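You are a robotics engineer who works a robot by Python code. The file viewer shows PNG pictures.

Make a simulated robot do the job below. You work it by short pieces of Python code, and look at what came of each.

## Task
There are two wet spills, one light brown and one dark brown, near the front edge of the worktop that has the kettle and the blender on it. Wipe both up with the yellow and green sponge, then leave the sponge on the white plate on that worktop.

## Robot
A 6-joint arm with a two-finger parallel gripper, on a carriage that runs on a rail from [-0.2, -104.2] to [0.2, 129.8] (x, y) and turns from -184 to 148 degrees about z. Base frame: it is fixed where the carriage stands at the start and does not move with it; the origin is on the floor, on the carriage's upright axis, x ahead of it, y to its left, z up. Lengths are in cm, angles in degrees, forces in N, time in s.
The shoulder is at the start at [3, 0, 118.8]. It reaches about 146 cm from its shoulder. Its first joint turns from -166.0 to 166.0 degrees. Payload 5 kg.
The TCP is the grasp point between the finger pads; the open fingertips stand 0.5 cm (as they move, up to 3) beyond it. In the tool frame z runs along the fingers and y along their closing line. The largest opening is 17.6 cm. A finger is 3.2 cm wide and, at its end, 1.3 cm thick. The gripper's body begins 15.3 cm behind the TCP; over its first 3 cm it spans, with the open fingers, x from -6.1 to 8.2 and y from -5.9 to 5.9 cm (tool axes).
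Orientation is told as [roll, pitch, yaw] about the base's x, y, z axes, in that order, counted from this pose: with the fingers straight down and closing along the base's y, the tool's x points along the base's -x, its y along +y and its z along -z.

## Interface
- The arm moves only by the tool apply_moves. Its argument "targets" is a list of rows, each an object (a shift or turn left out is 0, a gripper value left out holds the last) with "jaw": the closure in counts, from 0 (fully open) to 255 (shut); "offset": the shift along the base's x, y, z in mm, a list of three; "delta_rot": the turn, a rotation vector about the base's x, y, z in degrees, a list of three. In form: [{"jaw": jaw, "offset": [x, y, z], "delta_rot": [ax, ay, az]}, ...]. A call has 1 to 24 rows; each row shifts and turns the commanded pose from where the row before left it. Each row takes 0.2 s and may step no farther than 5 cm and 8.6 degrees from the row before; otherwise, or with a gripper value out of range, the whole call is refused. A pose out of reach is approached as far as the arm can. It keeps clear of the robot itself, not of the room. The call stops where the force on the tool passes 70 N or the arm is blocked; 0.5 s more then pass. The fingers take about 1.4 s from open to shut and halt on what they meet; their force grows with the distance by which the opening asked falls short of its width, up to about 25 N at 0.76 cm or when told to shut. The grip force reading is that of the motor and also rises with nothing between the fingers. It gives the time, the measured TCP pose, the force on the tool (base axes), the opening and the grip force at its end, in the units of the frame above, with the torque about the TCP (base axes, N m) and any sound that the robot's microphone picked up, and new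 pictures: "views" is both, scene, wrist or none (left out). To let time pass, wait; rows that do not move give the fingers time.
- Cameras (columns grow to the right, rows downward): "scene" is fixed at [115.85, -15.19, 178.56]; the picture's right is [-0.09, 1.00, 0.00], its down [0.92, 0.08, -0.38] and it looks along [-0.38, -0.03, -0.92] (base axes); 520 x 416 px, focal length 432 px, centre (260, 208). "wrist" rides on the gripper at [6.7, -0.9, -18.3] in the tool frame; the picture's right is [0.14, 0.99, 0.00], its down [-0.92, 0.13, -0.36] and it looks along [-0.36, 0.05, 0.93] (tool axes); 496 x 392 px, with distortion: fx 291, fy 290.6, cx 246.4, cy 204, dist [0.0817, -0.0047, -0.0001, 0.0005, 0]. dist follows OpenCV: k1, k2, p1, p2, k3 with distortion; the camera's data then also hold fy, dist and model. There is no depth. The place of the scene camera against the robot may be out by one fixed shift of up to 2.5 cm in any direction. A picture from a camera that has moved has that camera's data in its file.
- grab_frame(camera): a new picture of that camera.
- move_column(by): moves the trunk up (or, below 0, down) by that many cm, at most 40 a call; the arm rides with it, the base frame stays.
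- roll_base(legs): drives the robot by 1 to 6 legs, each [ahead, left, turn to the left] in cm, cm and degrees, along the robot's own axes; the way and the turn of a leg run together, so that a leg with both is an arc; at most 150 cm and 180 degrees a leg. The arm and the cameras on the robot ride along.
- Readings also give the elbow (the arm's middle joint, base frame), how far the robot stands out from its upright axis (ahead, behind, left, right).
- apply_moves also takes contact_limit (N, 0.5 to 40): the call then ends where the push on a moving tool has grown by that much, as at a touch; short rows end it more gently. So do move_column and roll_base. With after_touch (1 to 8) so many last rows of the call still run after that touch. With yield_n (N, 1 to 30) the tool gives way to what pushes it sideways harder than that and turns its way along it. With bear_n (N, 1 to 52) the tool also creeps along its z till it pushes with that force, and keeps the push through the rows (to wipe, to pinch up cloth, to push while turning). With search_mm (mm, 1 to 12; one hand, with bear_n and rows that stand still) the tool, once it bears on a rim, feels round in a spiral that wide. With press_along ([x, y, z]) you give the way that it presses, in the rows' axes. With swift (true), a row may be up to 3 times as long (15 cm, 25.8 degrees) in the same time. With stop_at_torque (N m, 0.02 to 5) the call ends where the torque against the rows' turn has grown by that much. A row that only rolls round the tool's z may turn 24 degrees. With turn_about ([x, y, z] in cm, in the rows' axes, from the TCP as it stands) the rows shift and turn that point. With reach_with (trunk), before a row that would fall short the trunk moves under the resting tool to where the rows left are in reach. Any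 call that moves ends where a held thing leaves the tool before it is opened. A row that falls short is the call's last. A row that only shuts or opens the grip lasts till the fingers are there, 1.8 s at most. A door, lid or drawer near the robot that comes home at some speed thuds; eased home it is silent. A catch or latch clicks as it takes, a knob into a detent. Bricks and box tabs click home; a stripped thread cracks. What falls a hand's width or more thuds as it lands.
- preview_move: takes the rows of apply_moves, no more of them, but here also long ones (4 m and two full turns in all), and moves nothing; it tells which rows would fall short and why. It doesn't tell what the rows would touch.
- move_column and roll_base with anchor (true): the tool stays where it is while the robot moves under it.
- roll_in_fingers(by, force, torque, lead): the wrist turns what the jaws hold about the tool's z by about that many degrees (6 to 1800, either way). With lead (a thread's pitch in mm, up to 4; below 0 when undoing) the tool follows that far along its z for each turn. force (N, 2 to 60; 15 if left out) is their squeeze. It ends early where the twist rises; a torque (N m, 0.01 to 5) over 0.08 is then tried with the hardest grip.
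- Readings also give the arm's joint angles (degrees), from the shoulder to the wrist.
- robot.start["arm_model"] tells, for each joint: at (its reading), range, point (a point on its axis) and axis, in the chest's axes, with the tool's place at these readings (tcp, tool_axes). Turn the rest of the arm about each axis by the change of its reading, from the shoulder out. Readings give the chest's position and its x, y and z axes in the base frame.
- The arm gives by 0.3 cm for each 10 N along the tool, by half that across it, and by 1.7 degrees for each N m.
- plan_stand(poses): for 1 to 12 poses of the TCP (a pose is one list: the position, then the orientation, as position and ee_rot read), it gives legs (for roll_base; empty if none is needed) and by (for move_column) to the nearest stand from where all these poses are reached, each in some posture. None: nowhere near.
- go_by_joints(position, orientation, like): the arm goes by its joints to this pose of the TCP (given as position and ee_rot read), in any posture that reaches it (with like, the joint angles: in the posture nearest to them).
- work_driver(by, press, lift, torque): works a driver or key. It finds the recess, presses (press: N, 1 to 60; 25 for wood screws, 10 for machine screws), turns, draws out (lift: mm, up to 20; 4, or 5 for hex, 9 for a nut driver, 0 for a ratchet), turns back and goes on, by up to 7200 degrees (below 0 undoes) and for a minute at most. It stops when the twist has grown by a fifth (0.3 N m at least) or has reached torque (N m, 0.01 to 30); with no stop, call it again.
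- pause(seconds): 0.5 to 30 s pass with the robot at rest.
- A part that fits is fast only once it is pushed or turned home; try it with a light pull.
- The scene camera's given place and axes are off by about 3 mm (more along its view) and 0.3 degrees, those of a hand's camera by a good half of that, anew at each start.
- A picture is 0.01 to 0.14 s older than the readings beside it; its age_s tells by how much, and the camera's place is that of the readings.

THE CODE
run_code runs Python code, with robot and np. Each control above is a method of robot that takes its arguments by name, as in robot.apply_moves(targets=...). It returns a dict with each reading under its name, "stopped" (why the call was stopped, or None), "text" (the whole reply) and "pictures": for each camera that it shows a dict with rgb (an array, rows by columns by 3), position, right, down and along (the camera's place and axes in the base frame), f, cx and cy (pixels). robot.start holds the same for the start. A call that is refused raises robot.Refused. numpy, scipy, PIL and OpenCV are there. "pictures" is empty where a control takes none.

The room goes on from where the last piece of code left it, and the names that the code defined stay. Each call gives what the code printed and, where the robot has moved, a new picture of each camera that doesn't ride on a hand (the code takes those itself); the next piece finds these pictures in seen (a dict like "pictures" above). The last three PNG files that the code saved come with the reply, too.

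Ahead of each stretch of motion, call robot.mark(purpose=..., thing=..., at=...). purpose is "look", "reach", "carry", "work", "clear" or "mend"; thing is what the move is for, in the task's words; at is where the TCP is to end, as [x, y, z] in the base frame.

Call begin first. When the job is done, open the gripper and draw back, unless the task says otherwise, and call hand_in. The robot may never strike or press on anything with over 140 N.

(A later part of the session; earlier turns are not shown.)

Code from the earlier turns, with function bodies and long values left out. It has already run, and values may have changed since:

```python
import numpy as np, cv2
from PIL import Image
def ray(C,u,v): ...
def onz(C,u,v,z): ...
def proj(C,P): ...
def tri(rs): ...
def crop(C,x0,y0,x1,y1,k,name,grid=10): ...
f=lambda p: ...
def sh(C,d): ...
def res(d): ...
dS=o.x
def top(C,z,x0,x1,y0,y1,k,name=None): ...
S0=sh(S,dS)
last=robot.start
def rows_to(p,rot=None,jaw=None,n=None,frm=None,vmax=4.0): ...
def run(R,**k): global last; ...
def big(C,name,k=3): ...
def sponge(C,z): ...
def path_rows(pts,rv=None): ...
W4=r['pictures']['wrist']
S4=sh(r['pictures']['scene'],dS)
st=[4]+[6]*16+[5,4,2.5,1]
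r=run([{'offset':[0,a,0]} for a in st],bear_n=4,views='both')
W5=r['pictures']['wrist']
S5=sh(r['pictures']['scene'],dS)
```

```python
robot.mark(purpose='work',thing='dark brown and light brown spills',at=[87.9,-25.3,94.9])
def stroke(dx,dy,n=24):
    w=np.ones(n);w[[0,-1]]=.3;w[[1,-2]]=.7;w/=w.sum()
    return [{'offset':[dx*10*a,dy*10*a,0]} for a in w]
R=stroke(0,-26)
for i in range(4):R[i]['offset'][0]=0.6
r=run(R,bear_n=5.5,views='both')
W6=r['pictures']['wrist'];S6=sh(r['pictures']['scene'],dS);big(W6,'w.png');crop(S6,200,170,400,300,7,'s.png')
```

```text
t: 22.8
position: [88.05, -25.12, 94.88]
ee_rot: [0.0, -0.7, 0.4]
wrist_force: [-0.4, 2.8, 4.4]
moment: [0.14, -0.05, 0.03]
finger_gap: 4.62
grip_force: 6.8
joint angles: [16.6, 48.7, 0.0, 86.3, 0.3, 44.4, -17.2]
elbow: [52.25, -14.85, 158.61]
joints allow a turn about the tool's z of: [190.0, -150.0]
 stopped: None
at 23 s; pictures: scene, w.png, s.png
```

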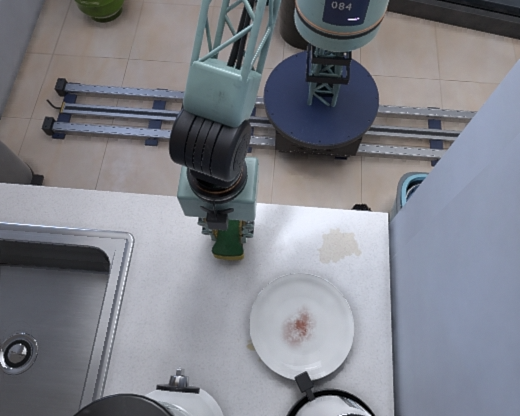

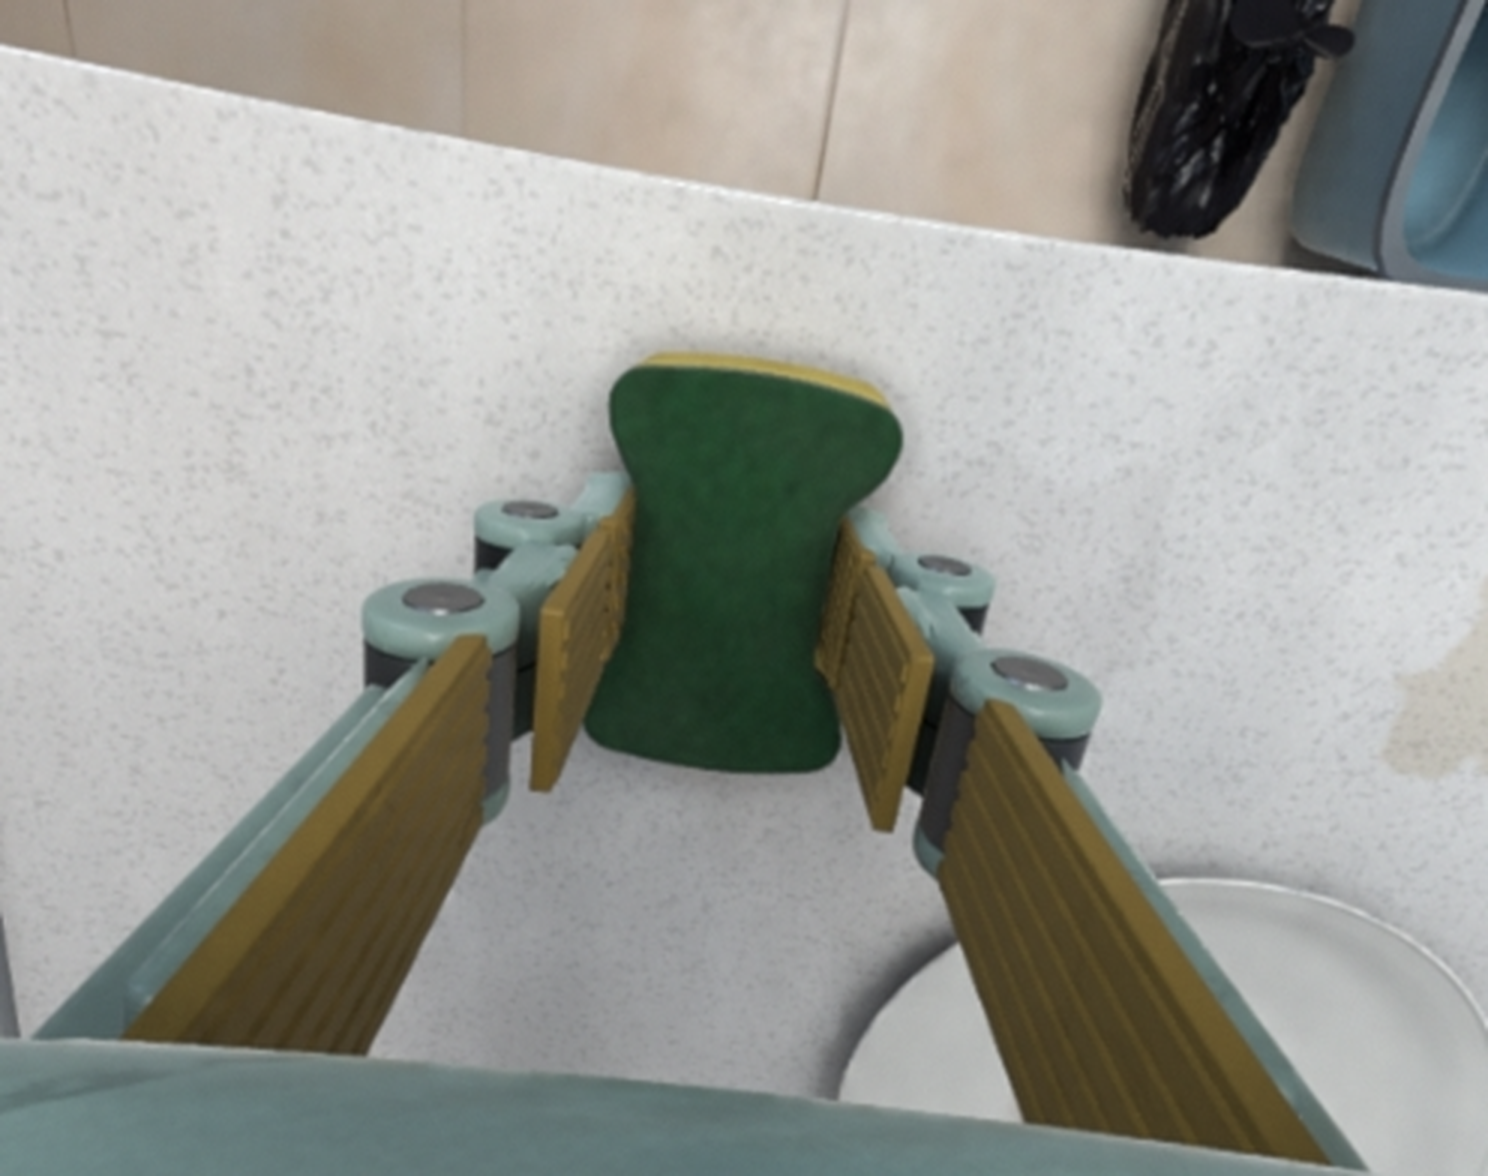

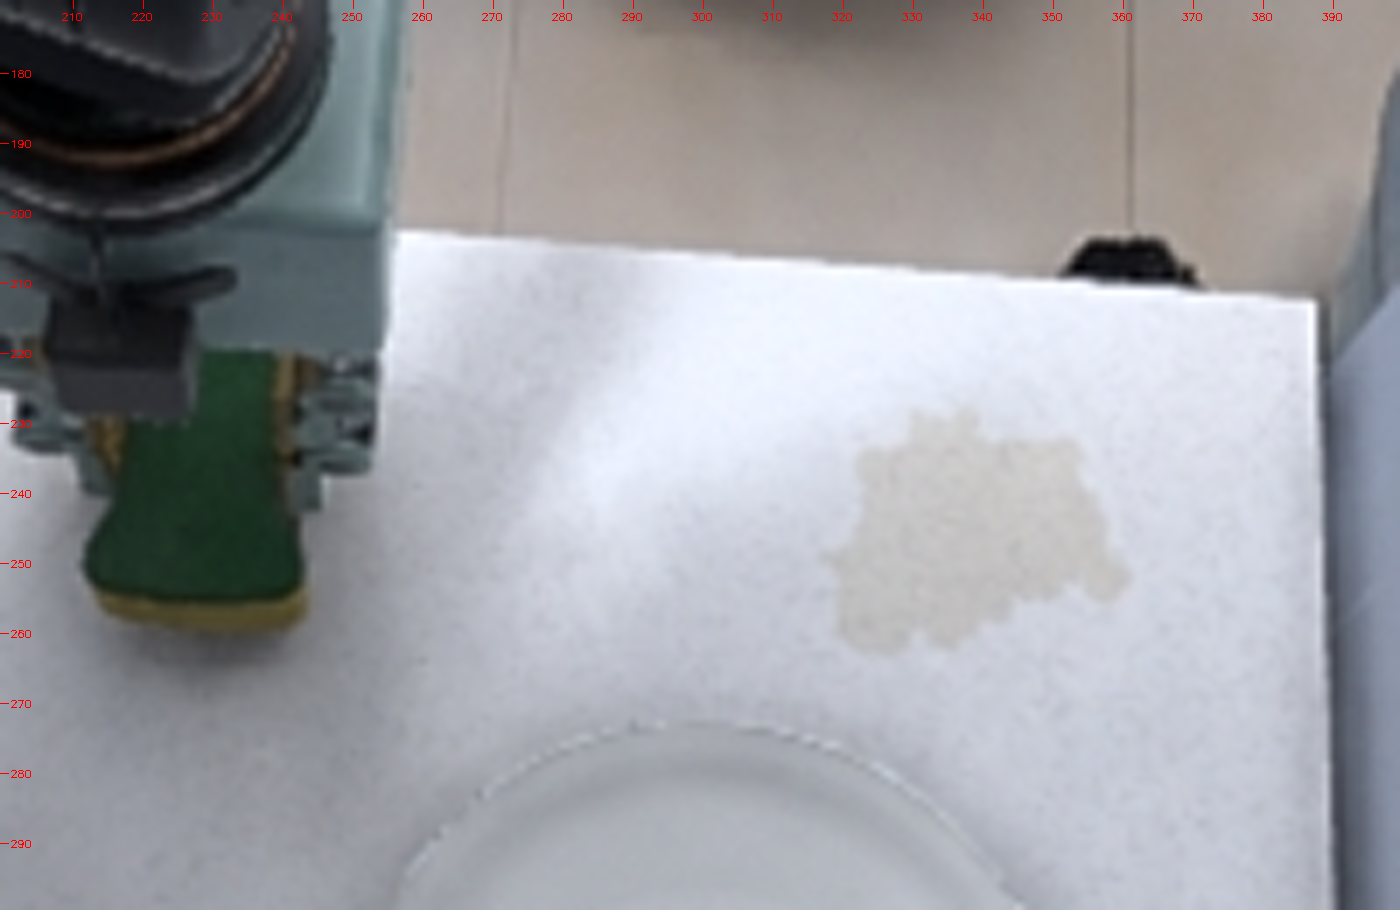

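```python
def tint(C,name=None,z=91,box=(78,98,-30,9),k=25):
    im=top(C,z,*box,k).astype(float)+1
    t=cv2.GaussianBlur(np.log(im[...,0]/im[...,2]),(0,0),k*.2)
    return t
def tval(C):
    t=tint(C);g=lambda x0,x1,y0,y1:t[int((x0-78)*25):int((x1-78)*25),int((y0+30)*25):int((y1+30)*25)].mean()
    b=g(88.5,91,-9,-7.5)
    return np.round([g(89,91,-6,-4.8)-b,g(86,89,-4,-1)-b,g(88.3,89.3,0.3,1.5)-b],3).tolist()
print(tval(S0),tval(S5),tval(S6))
robot.mark(purpose='work',thing='dark brown spill',at=[87.9,-11,94.9])
r=run(stroke(0,26.2,20),bear_n=6)
r=run(stroke(0,-12,14),bear_n=6,views='both')
W7=r['pictures']['wrist'];S7=sh(r['pictures']['scene'],dS);big(W7,'w.png');crop(S7,200,170,400,300,7,'s.png');print(tval(S7))
```

```text
[0.65, 0.911, 0.536] [0.096, 0.004, -0.174] [0.073, 0.082, 0.075]
t: 27.2
position: [87.88, 0.91, 94.79]
ee_rot: [-0.6, -0.7, 0.3]
wrist_force: [0.6, -3.6, 4.9]
moment: [-0.17, -0.09, 0.02]
finger_gap: 4.62
grip_force: 7.4
joint angles: [-0.9, 46.3, 0.0, 92.3, -0.9, 40.7, 1.2]
elbow: [53.09, 0.84, 160.2]
joints allow a turn about the tool's z of: [170.0, -170.0]
 stopped: None
t: 30.4
position: [87.95, -10.85, 94.71]
ee_rot: [0.1, -0.7, 0.4]
wrist_force: [0.8, 3.4, 4.9]
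moment: [0.17, 0.0, 0.02]
finger_gap: 4.62
grip_force: 6.9
joint angles: [7.4, 46.7, 0.0, 91.2, 0.3, 41.4, -8.0]
elbow: [52.87, -6.12, 160.03]
joints allow a turn about the tool's z of: [180.0, -160.0]
 stopped: None
[0.194, 0.192, 0.181]
at 30 s; pictures: scene, w.png, s.png
```

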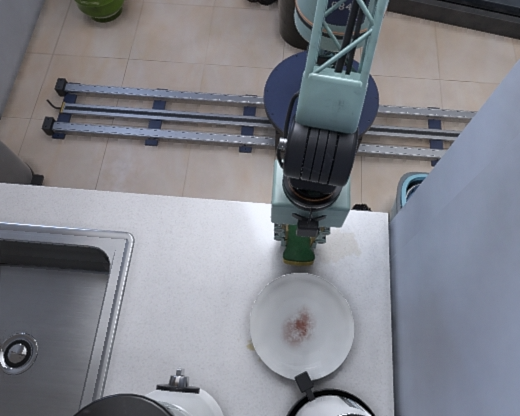

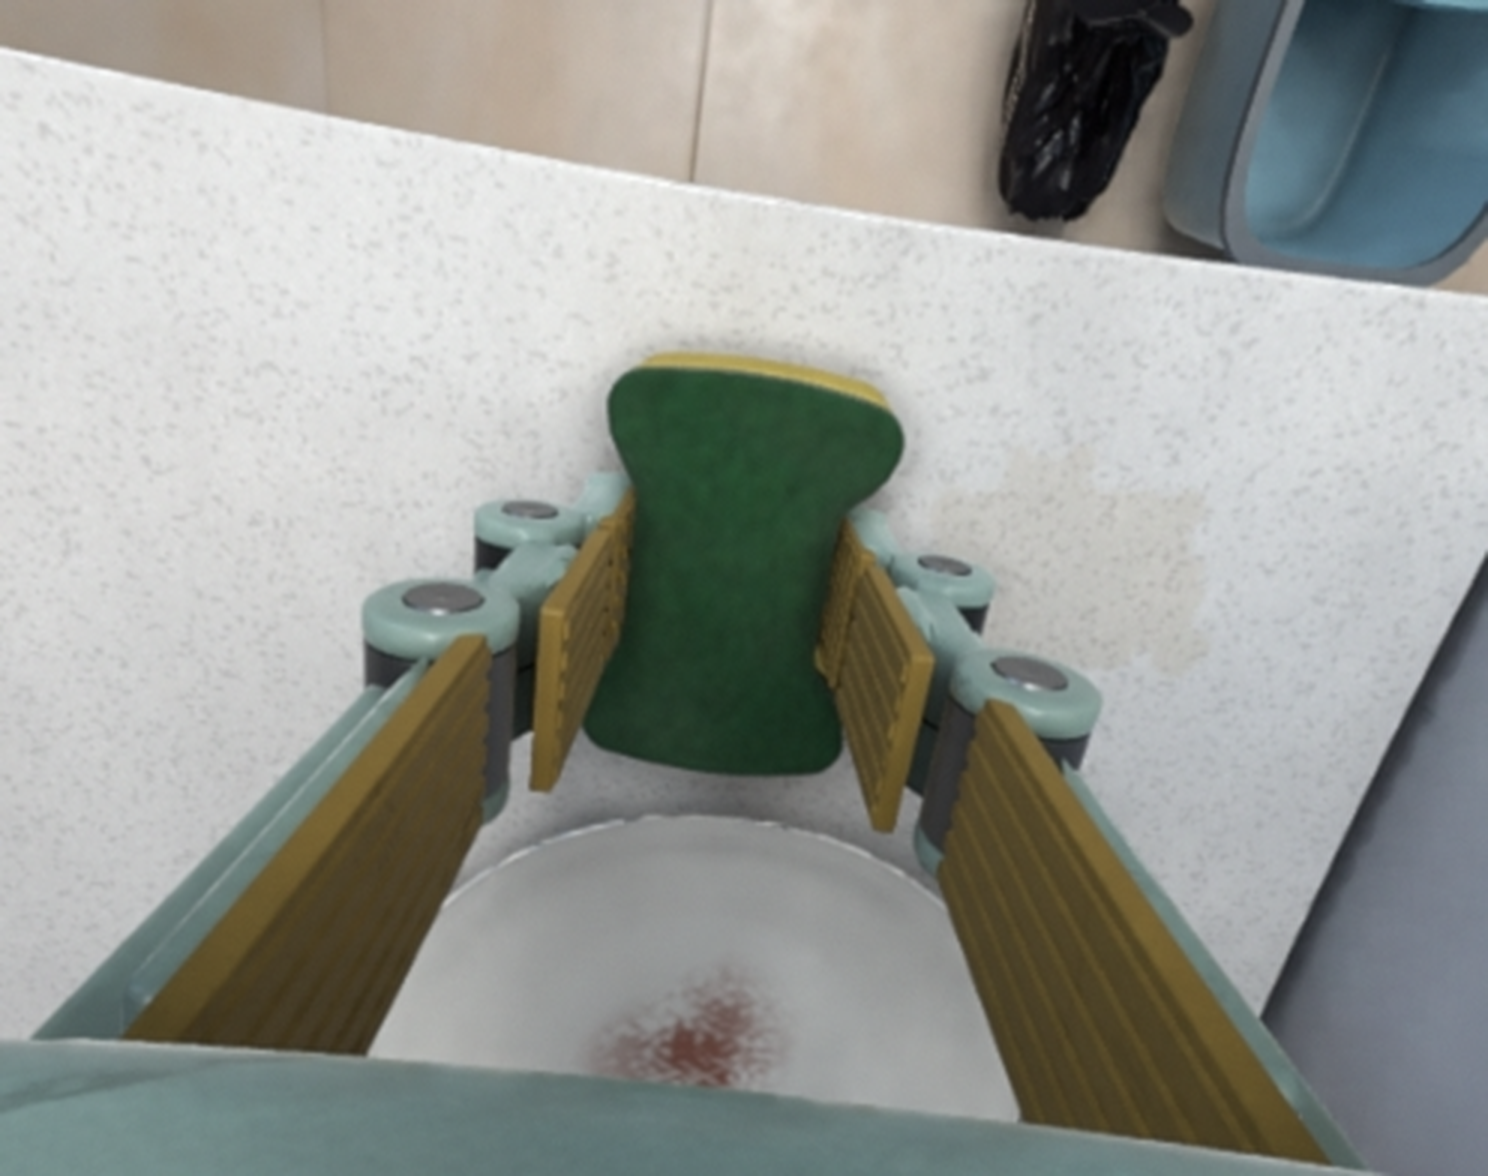

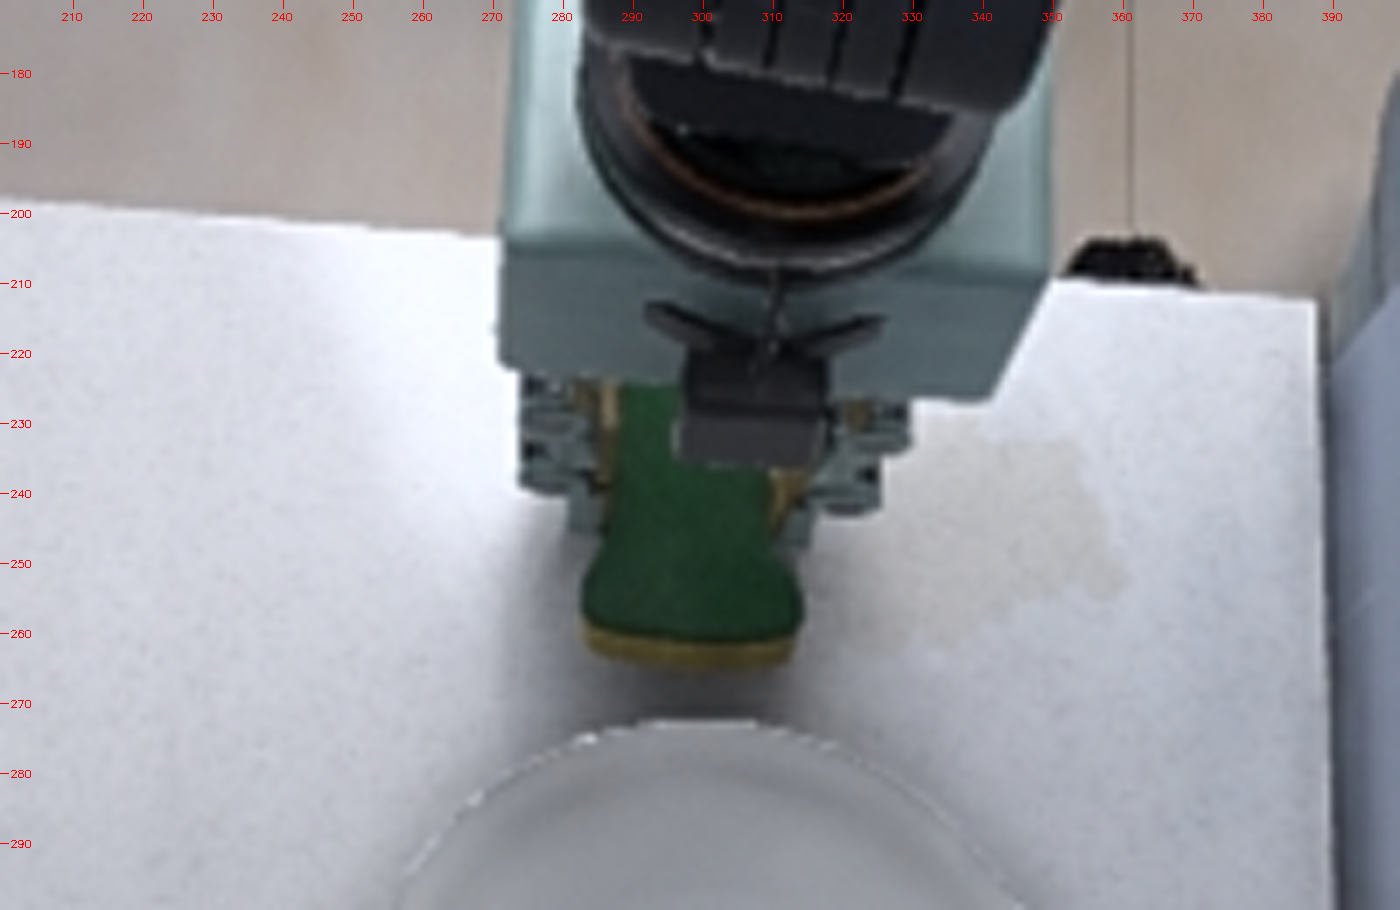

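```python
def tval(C):
    t=tint(C);g=lambda x0,x1,y0,y1:t[int((x0-78)*25):int((x1-78)*25),int((y0+30)*25):int((y1+30)*25)].mean()
    b=(g(85,88,2,4)+g(91,93,-1,2))/2
    return np.round([g(89,91,-6,-4.8)-b,g(86,89,-3,-0.5)-b,g(88.3,89.3,0.3,1.5)-b],3).tolist()
print(tval(S6),tval(S7),tval(W7))
robot.mark(purpose='work',thing='dark brown spill',at=[87.9,-11,94.7])
r=run(stroke(0,11.9,12)+stroke(0,-11.9,12),bear_n=6,views='both')
W8=r['pictures']['wrist'];S8=sh(r['pictures']['scene'],dS);big(W8,'w.png');crop(S8,200,170,400,300,7,'s.png');print(tval(S8),tval(W8))
```

```text
[0.07, 0.08, 0.072] [0.055, 0.052, 0.043] [0.351, 0.063, 0.06]
t: 35.7
position: [87.95, -10.85, 94.69]
ee_rot: [0.0, -0.6, 0.4]
wrist_force: [-0.8, 3.9, 6.1]
moment: [0.12, 0.0, 0.0]
finger_gap: 4.62
grip_force: 7.8
joint angles: [7.4, 46.7, 0.0, 91.2, 0.2, 41.4, -7.9]
elbow: [52.87, -6.12, 160.03]
joints allow a turn about the tool's z of: [180.0, -160.0]
 stopped: None
[0.038, 0.031, 0.027] [0.35, 0.044, 0.042]
at 36 s; pictures: scene, w.png, s.png
```

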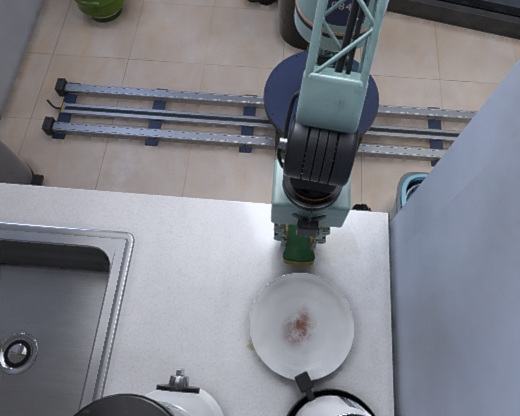

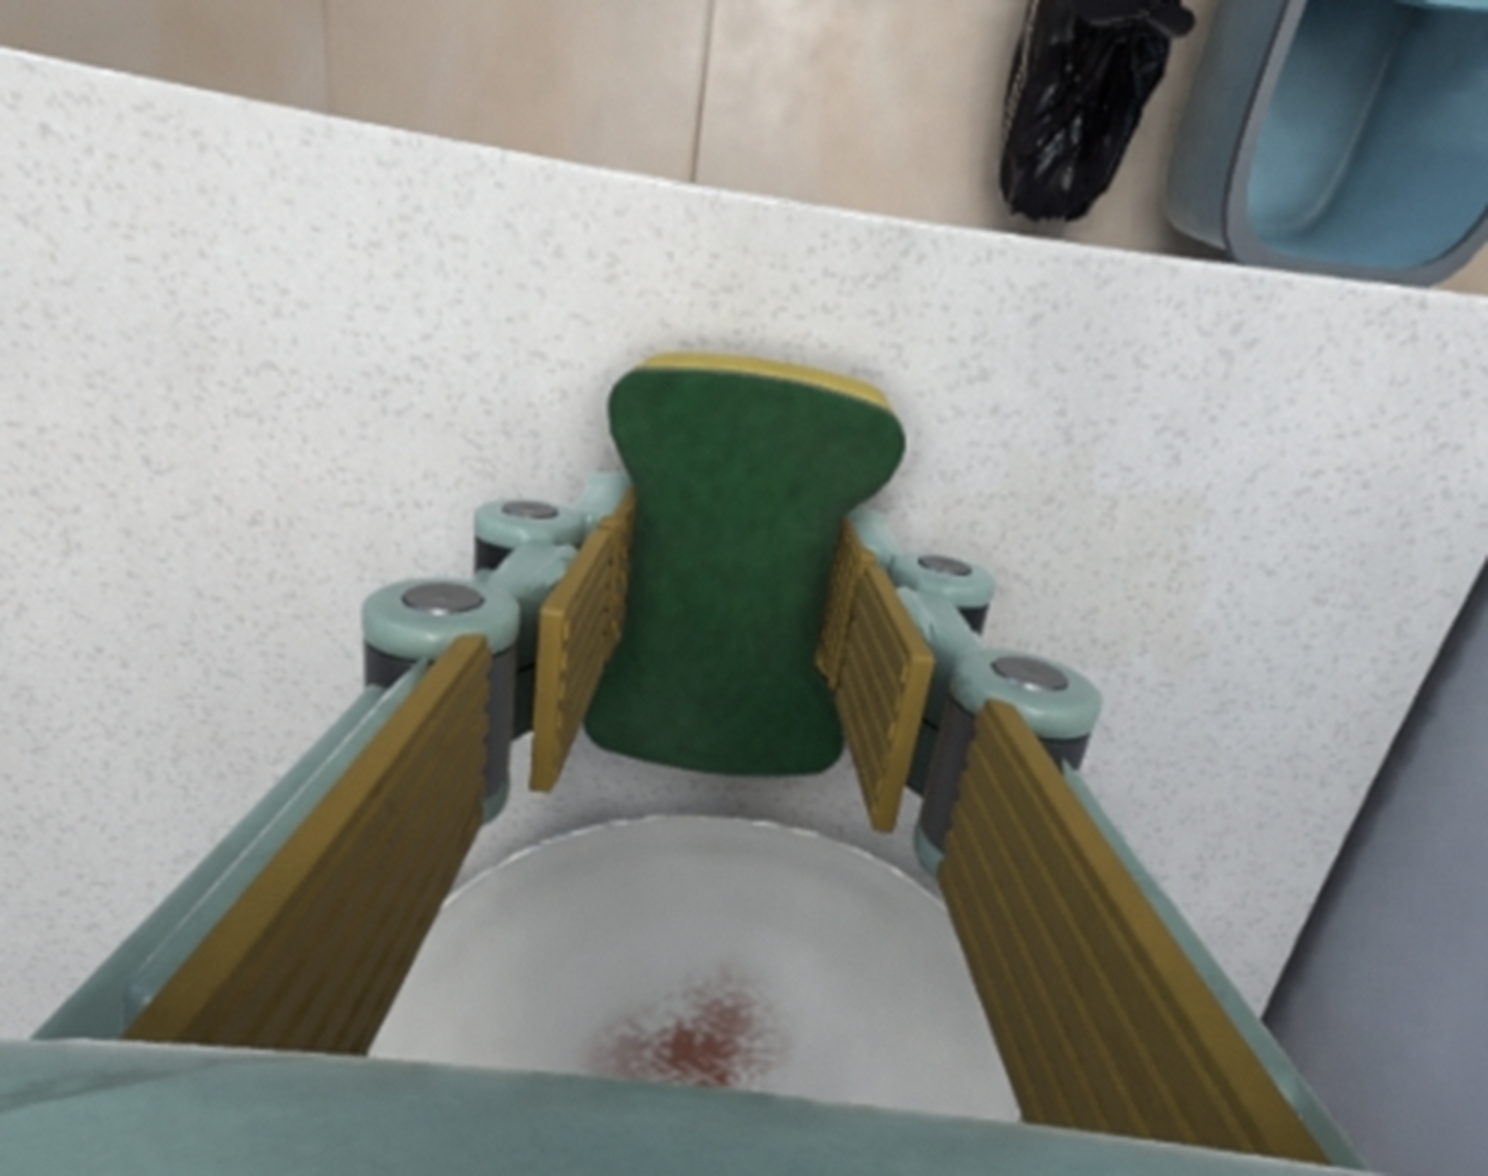

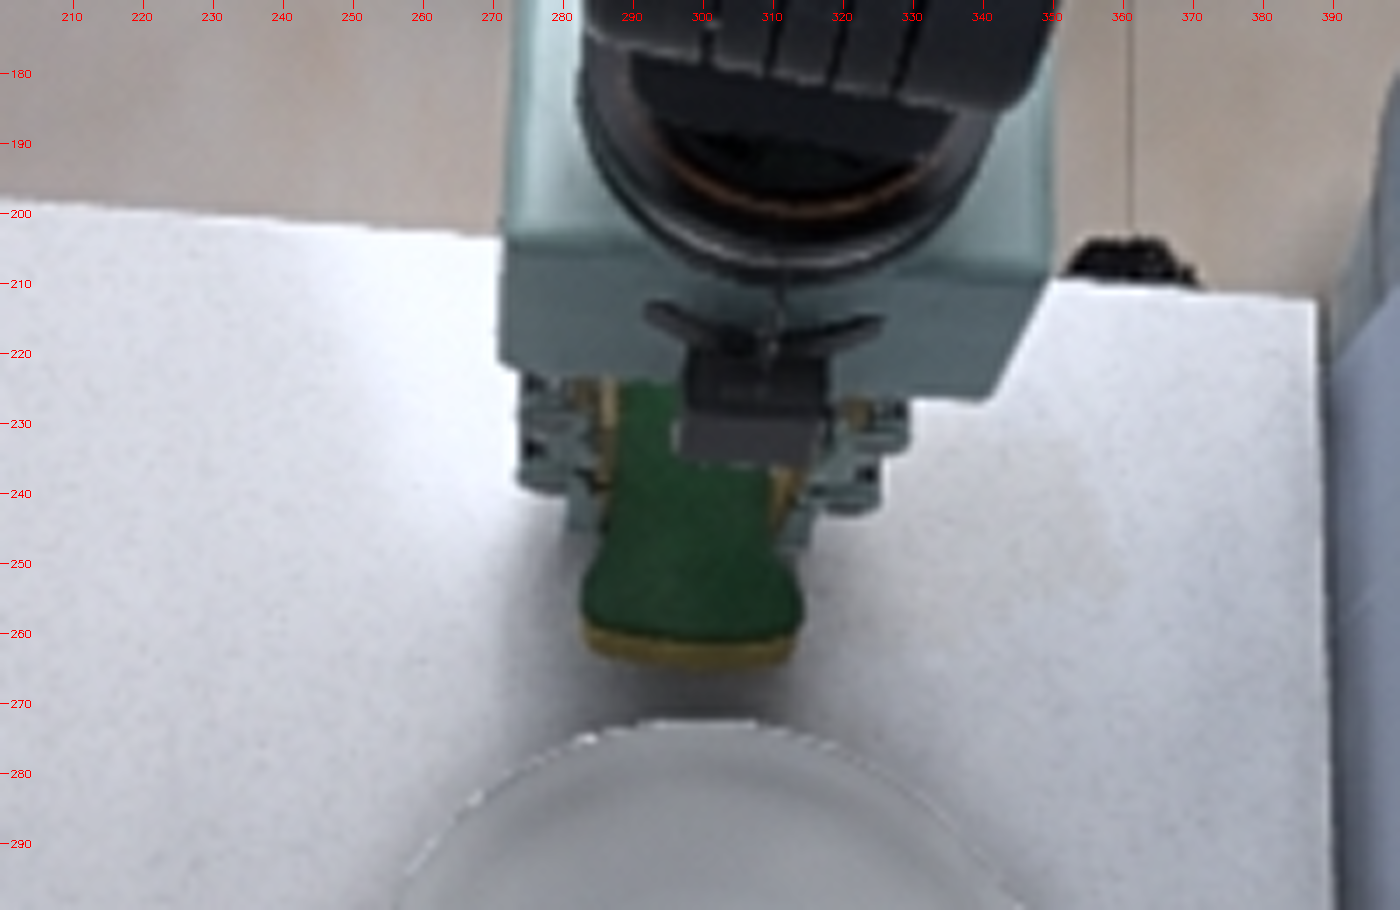

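```python
robot.mark(purpose='work',thing='dark brown spill',at=[87.9,-11,94.7])
r=run(stroke(0,11.9,12)+stroke(0,-11.9,12),bear_n=6,views='both')
W9=r['pictures']['wrist'];S9=sh(r['pictures']['scene'],dS);big(W9,'w.png');crop(S9,200,170,400,300,7,'s.png');print(tval(S9),tval(W9))
def tim(C):
    t=tint(C);m=np.median(t[100:400,800:900]);return np.clip((t-m)*1500+90,0,255).astype(np.uint8)
Image.fromarray(np.vstack([np.hstack([tim(a),tim(b)]) for a,b in[(S7,W7),(S8,W8),(S9,W9)]])).save('t.png')
```

```text
t: 40.8
position: [87.95, -10.83, 94.69]
ee_rot: [0.1, -0.7, 0.4]
wrist_force: [-0.1, 3.0, 6.9]
moment: [0.2, -0.01, -0.04]
finger_gap: 4.62
grip_force: 7.3
joint angles: [7.4, 46.7, 0.0, 91.2, 0.3, 41.4, -8.0]
elbow: [52.87, -6.12, 160.03]
joints allow a turn about the tool's z of: [180.0, -160.0]
 stopped: None
[0.028, 0.019, 0.013] [0.367, 0.032, 0.026]
at 41 s; pictures: scene, w.png, s.png, t.png
```

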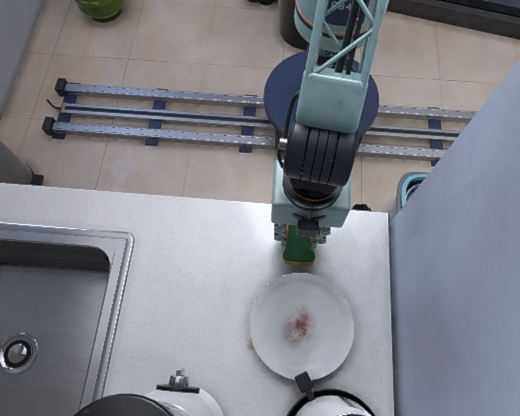

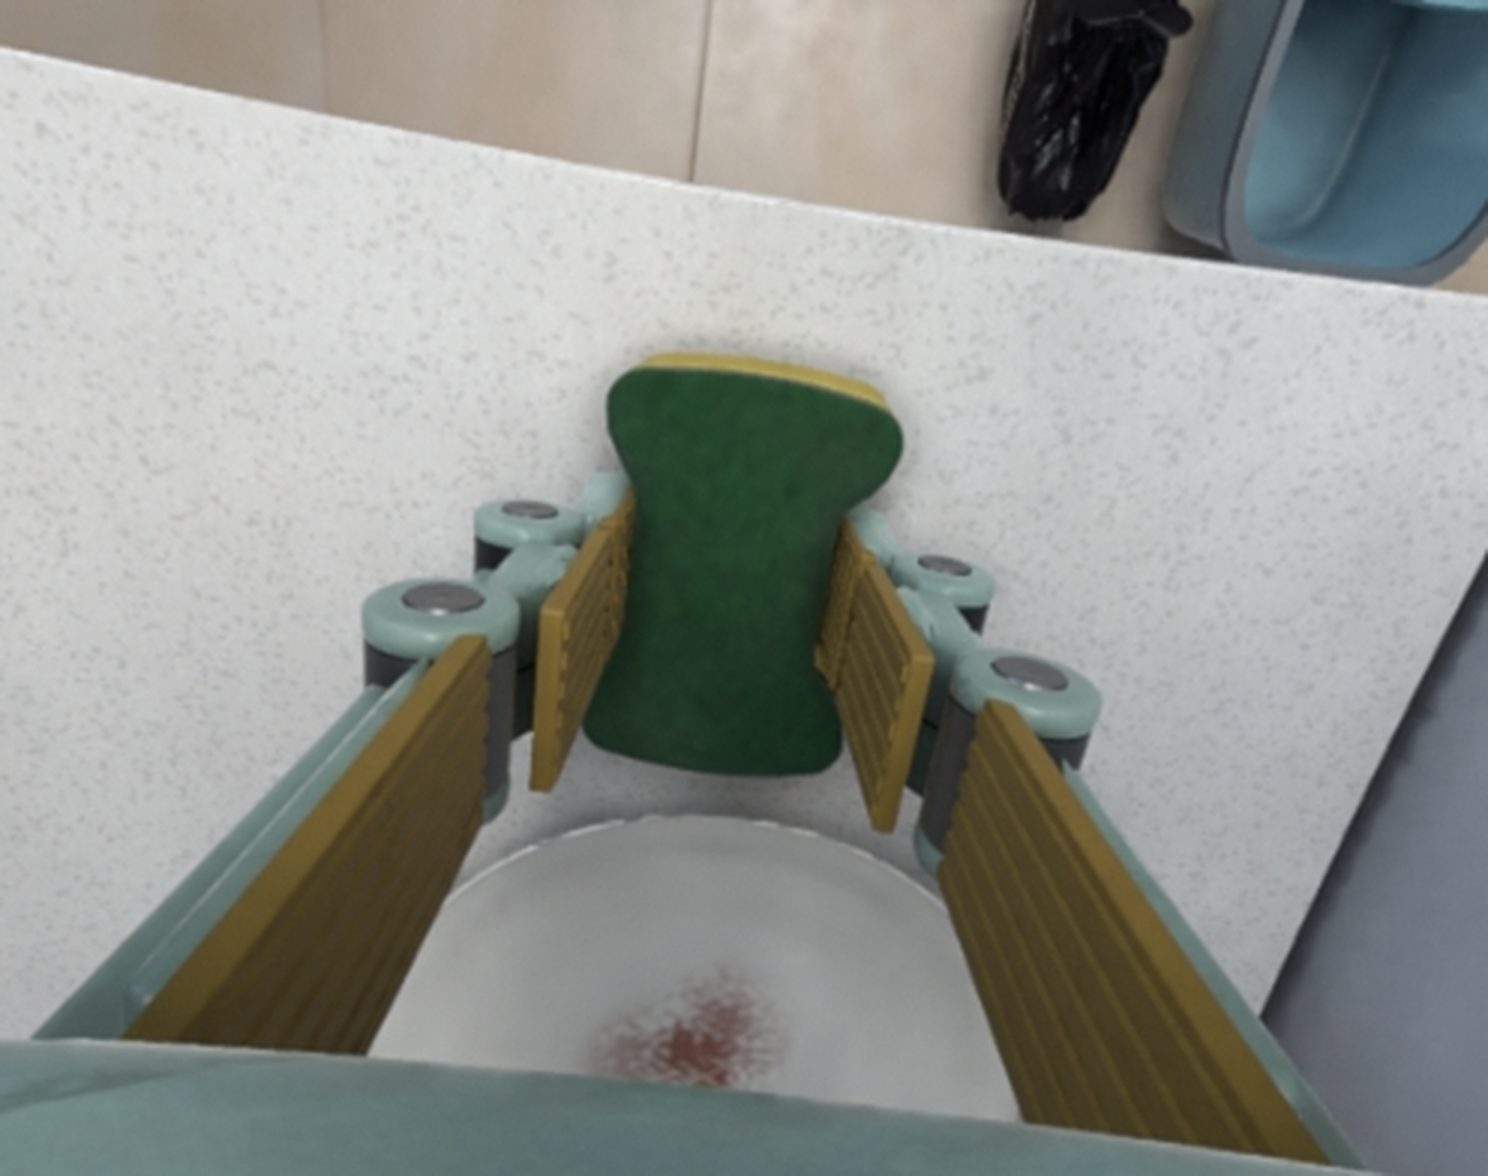

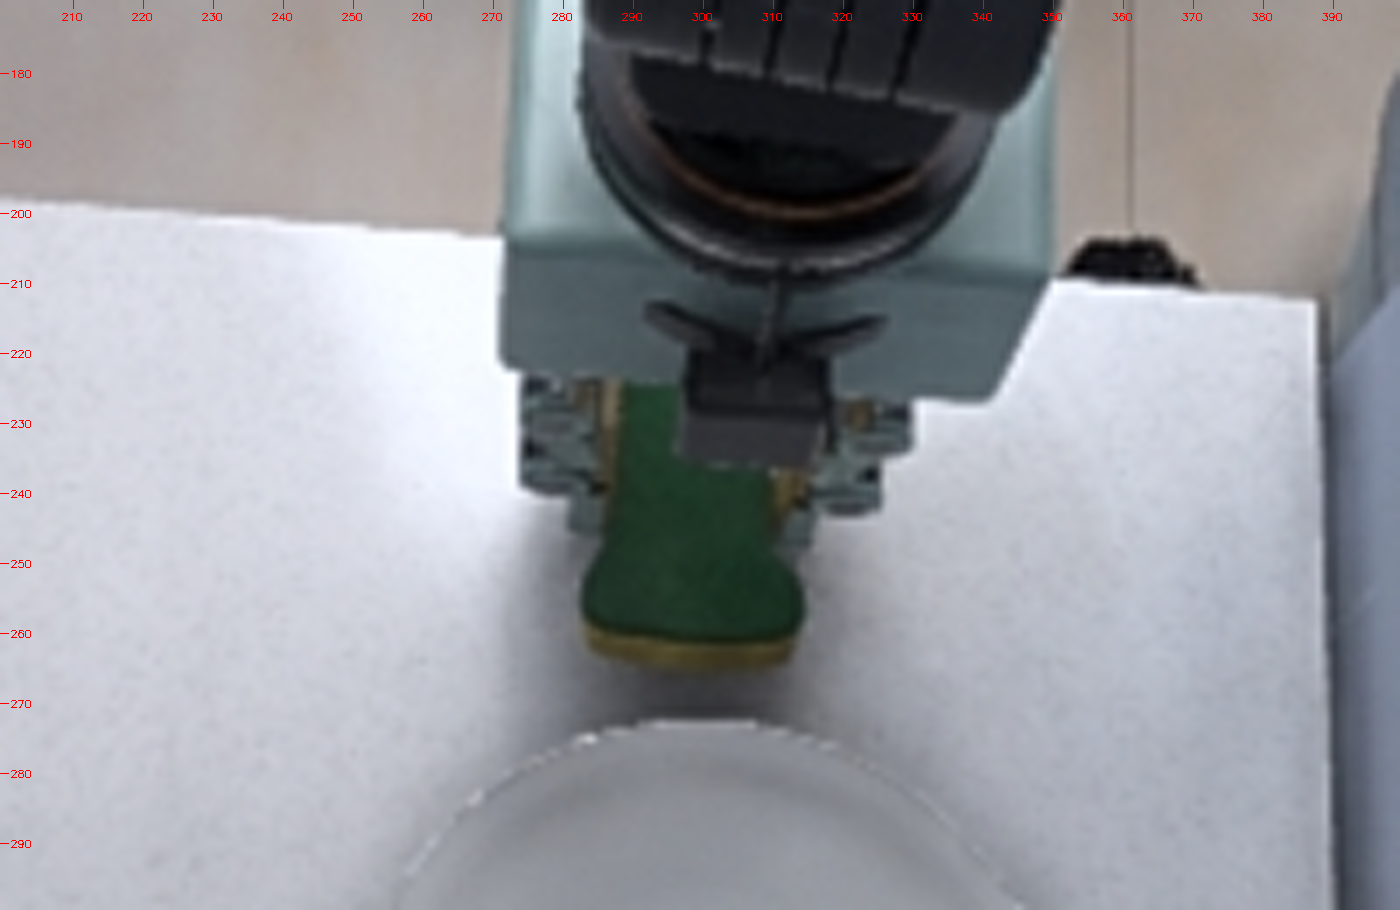

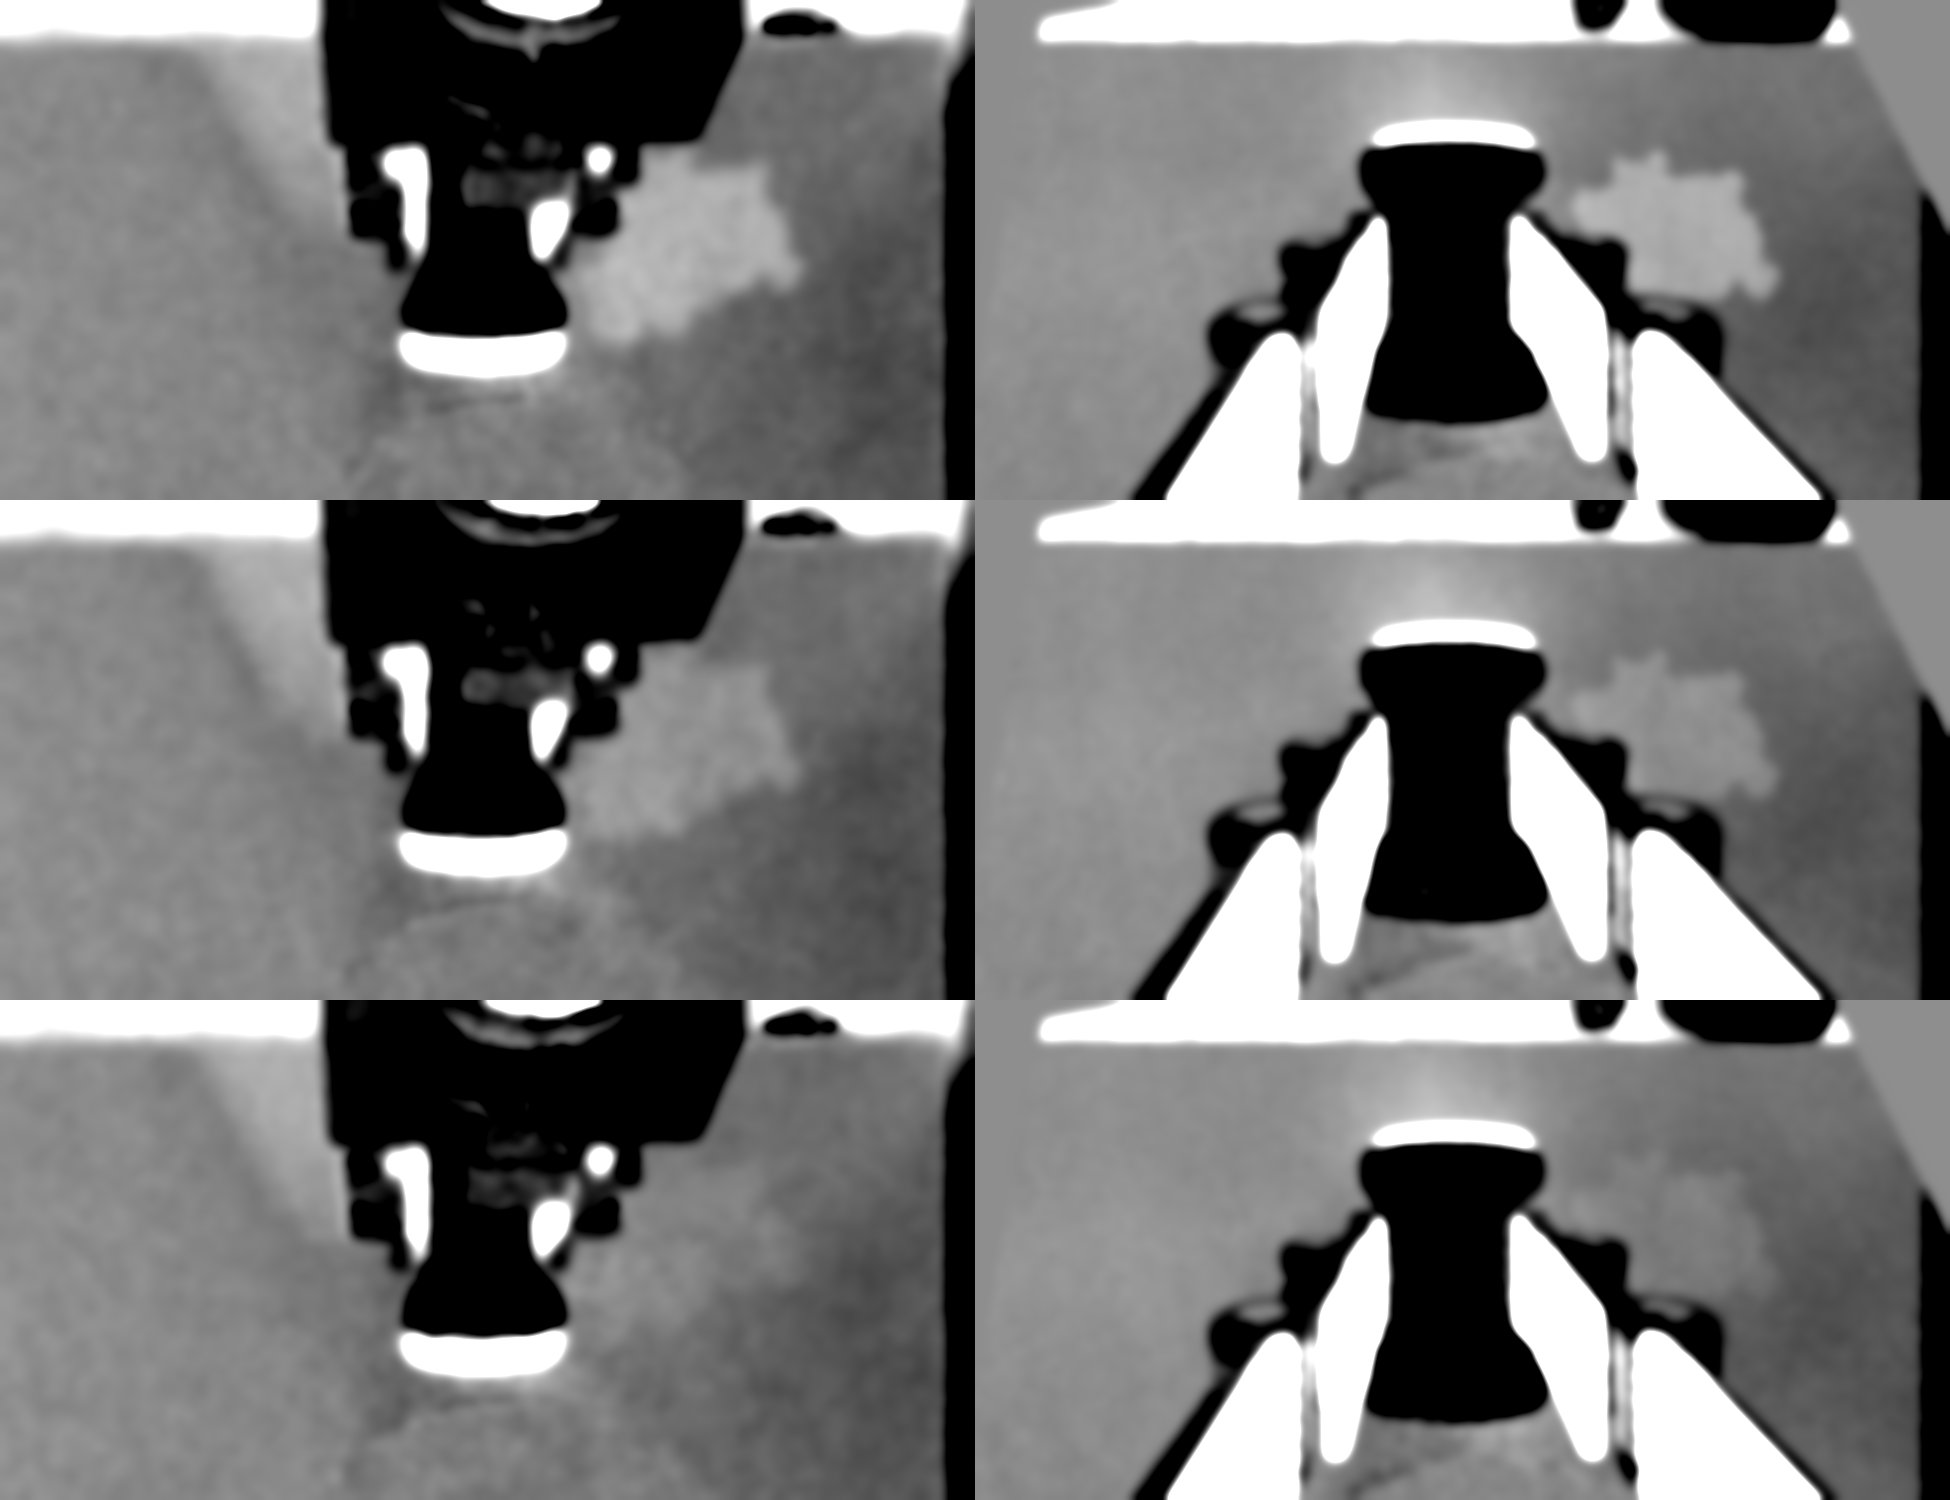

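```python
robot.mark(purpose='work',thing='dark brown spill',at=[87.9,-11,94.7])
r=run(stroke(0,11.9,12)+stroke(0,-11.9,12),bear_n=6,views='both')
W10=r['pictures']['wrist'];S10=sh(r['pictures']['scene'],dS);print(tval(S10),tval(W10))
Image.fromarray(np.vstack([np.hstack([tim(a),tim(b)]) for a,b in[(S9,W9),(S10,W10)]])).save('t.png')
print('plate stain',tri([ray(W10,*f((695,1045))),ray(S10,*f((903,972)))]))
for z in (92,92.5,93,93.5,94):
    print(z,onz(W10,*f((715,816)),z),onz(S10,301,272.5,z),onz(S10,301,381,z),onz(S10,249.7,326,z),onz(S10,354,326,z))
```

```text
t: 46.1
position: [87.95, -10.85, 94.69]
ee_rot: [0.0, -0.6, 0.4]
wrist_force: [0.1, 4.2, 5.5]
moment: [0.09, 0.01, 0.0]
finger_gap: 4.62
grip_force: 7.4
joint angles: [7.4, 46.7, 0.0, 91.2, 0.1, 41.4, -7.9]
elbow: [52.87, -6.52, 160.11]
joints allow a turn about the tool's z of: [180.0, -160.0]
 stopped: None
[0.027, 0.021, 0.014] [0.336, 0.032, 0.025]
plate stain (array([104.32,  -9.74,  91.93]), [0.19, 0.19])
92 [ 95.67 -10.49  92.  ] [ 94.38 -10.01  92.  ] [114.45  -8.98  92.  ] [105.6  -19.19  92.  ] [103.86   0.56  92.  ]
92.5 [ 95.32 -10.52  92.5 ] [ 94.51 -10.04  92.5 ] [114.46  -9.02  92.5 ] [105.67 -19.17  92.5 ] [103.94   0.46  92.5 ]
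93 [ 94.97 -10.55  93.  ] [ 94.64 -10.08  93.  ] [114.47  -9.06  93.  ] [105.73 -19.15  93.  ] [104.01   0.36  93.  ]
93.5 [ 94.63 -10.59  93.5 ] [ 94.77 -10.12  93.5 ] [114.48  -9.11  93.5 ] [105.79 -19.14  93.5 ] [104.08   0.26  93.5 ]
94 [ 94.28 -10.62  94.  ] [ 94.9  -10.16  94.  ] [114.49  -9.15  94.  ] [105.86 -19.12  94.  ] [104.16   0.16  94.  ]
at 46 s; pictures: scene, t.png
```

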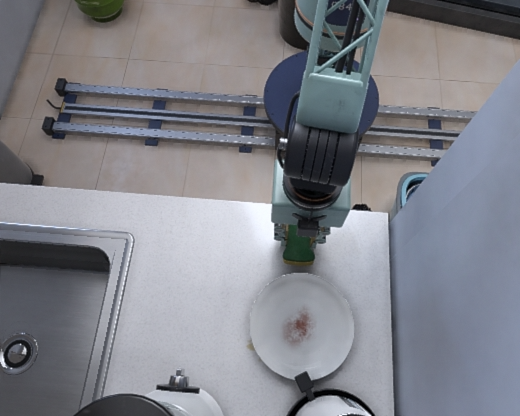

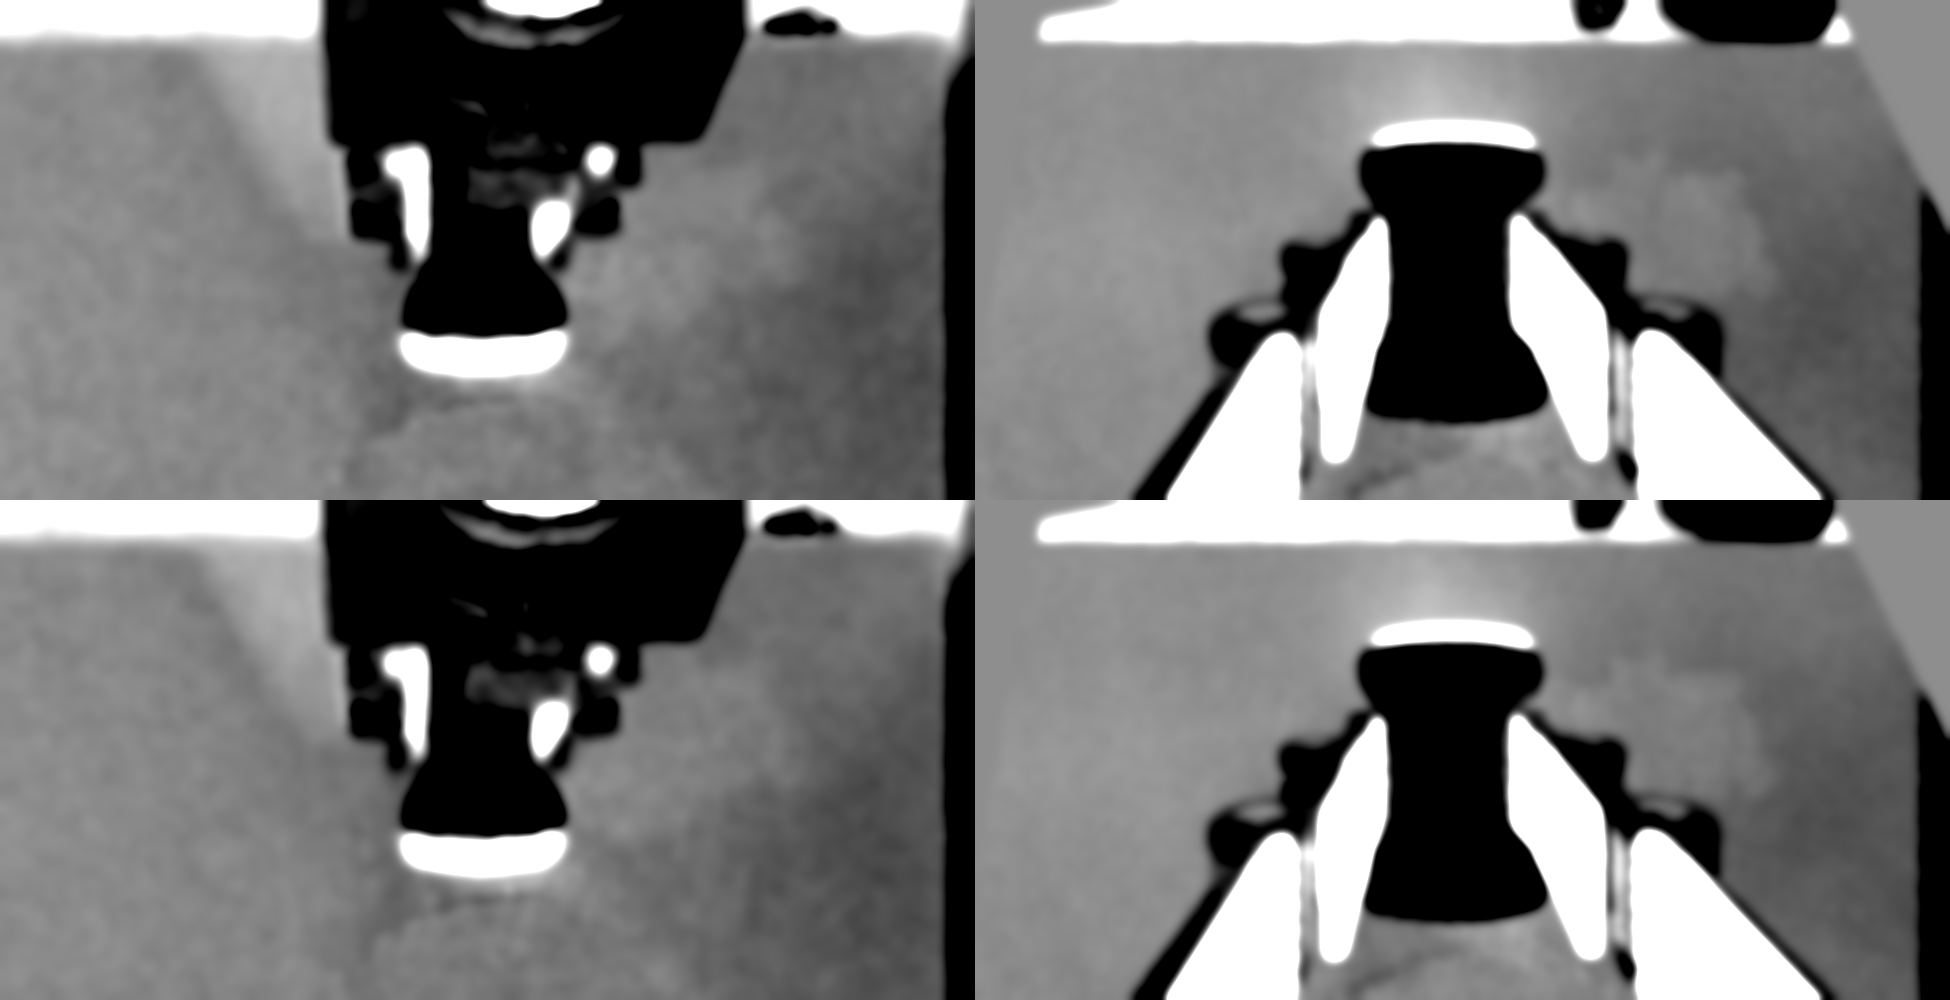

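```python
from scipy.interpolate import PchipInterpolator
p0=np.array(last['position'])
K=np.array([p0,[88.0,-10.8,97.6],[89.8,-10.65,100.2],[95,-10.2,101],[101.5,-9.7,100.4],[103.8,-9.5,98.7],[104.1,-9.45,97.1]])
u=np.r_[0,np.cumsum(np.linalg.norm(np.diff(K,axis=0),axis=1))];n=14
pts=PchipInterpolator(u,K)(u[-1]*(1-np.cos(np.linspace(0,np.pi,n+1)))/2)
robot.mark(purpose='carry',thing='sponge to the white plate',at=[104.1,-9.5,96.0])
r=run(path_rows(pts),views='both')
W11=r['pictures']['wrist'];S11=sh(r['pictures']['scene'],dS);big(W11,'w.png');big(S11,'s.png')
```

```text
t: 49.2
position: [104.09, -9.5, 97.0]
ee_rot: [-0.4, -0.1, 0.4]
wrist_force: [0.5, -0.1, -0.7]
moment: [-0.03, -0.01, 0.01]
finger_gap: 4.6
grip_force: 6.6
joint angles: [5.3, 58.7, 0.0, 59.7, -0.5, 61.4, -5.4]
elbow: [60.53, -5.19, 148.68]
joints allow a turn about the tool's z of: [170.0, -160.0]
 stopped: None
at 49 s; pictures: scene, w.png, s.png
```

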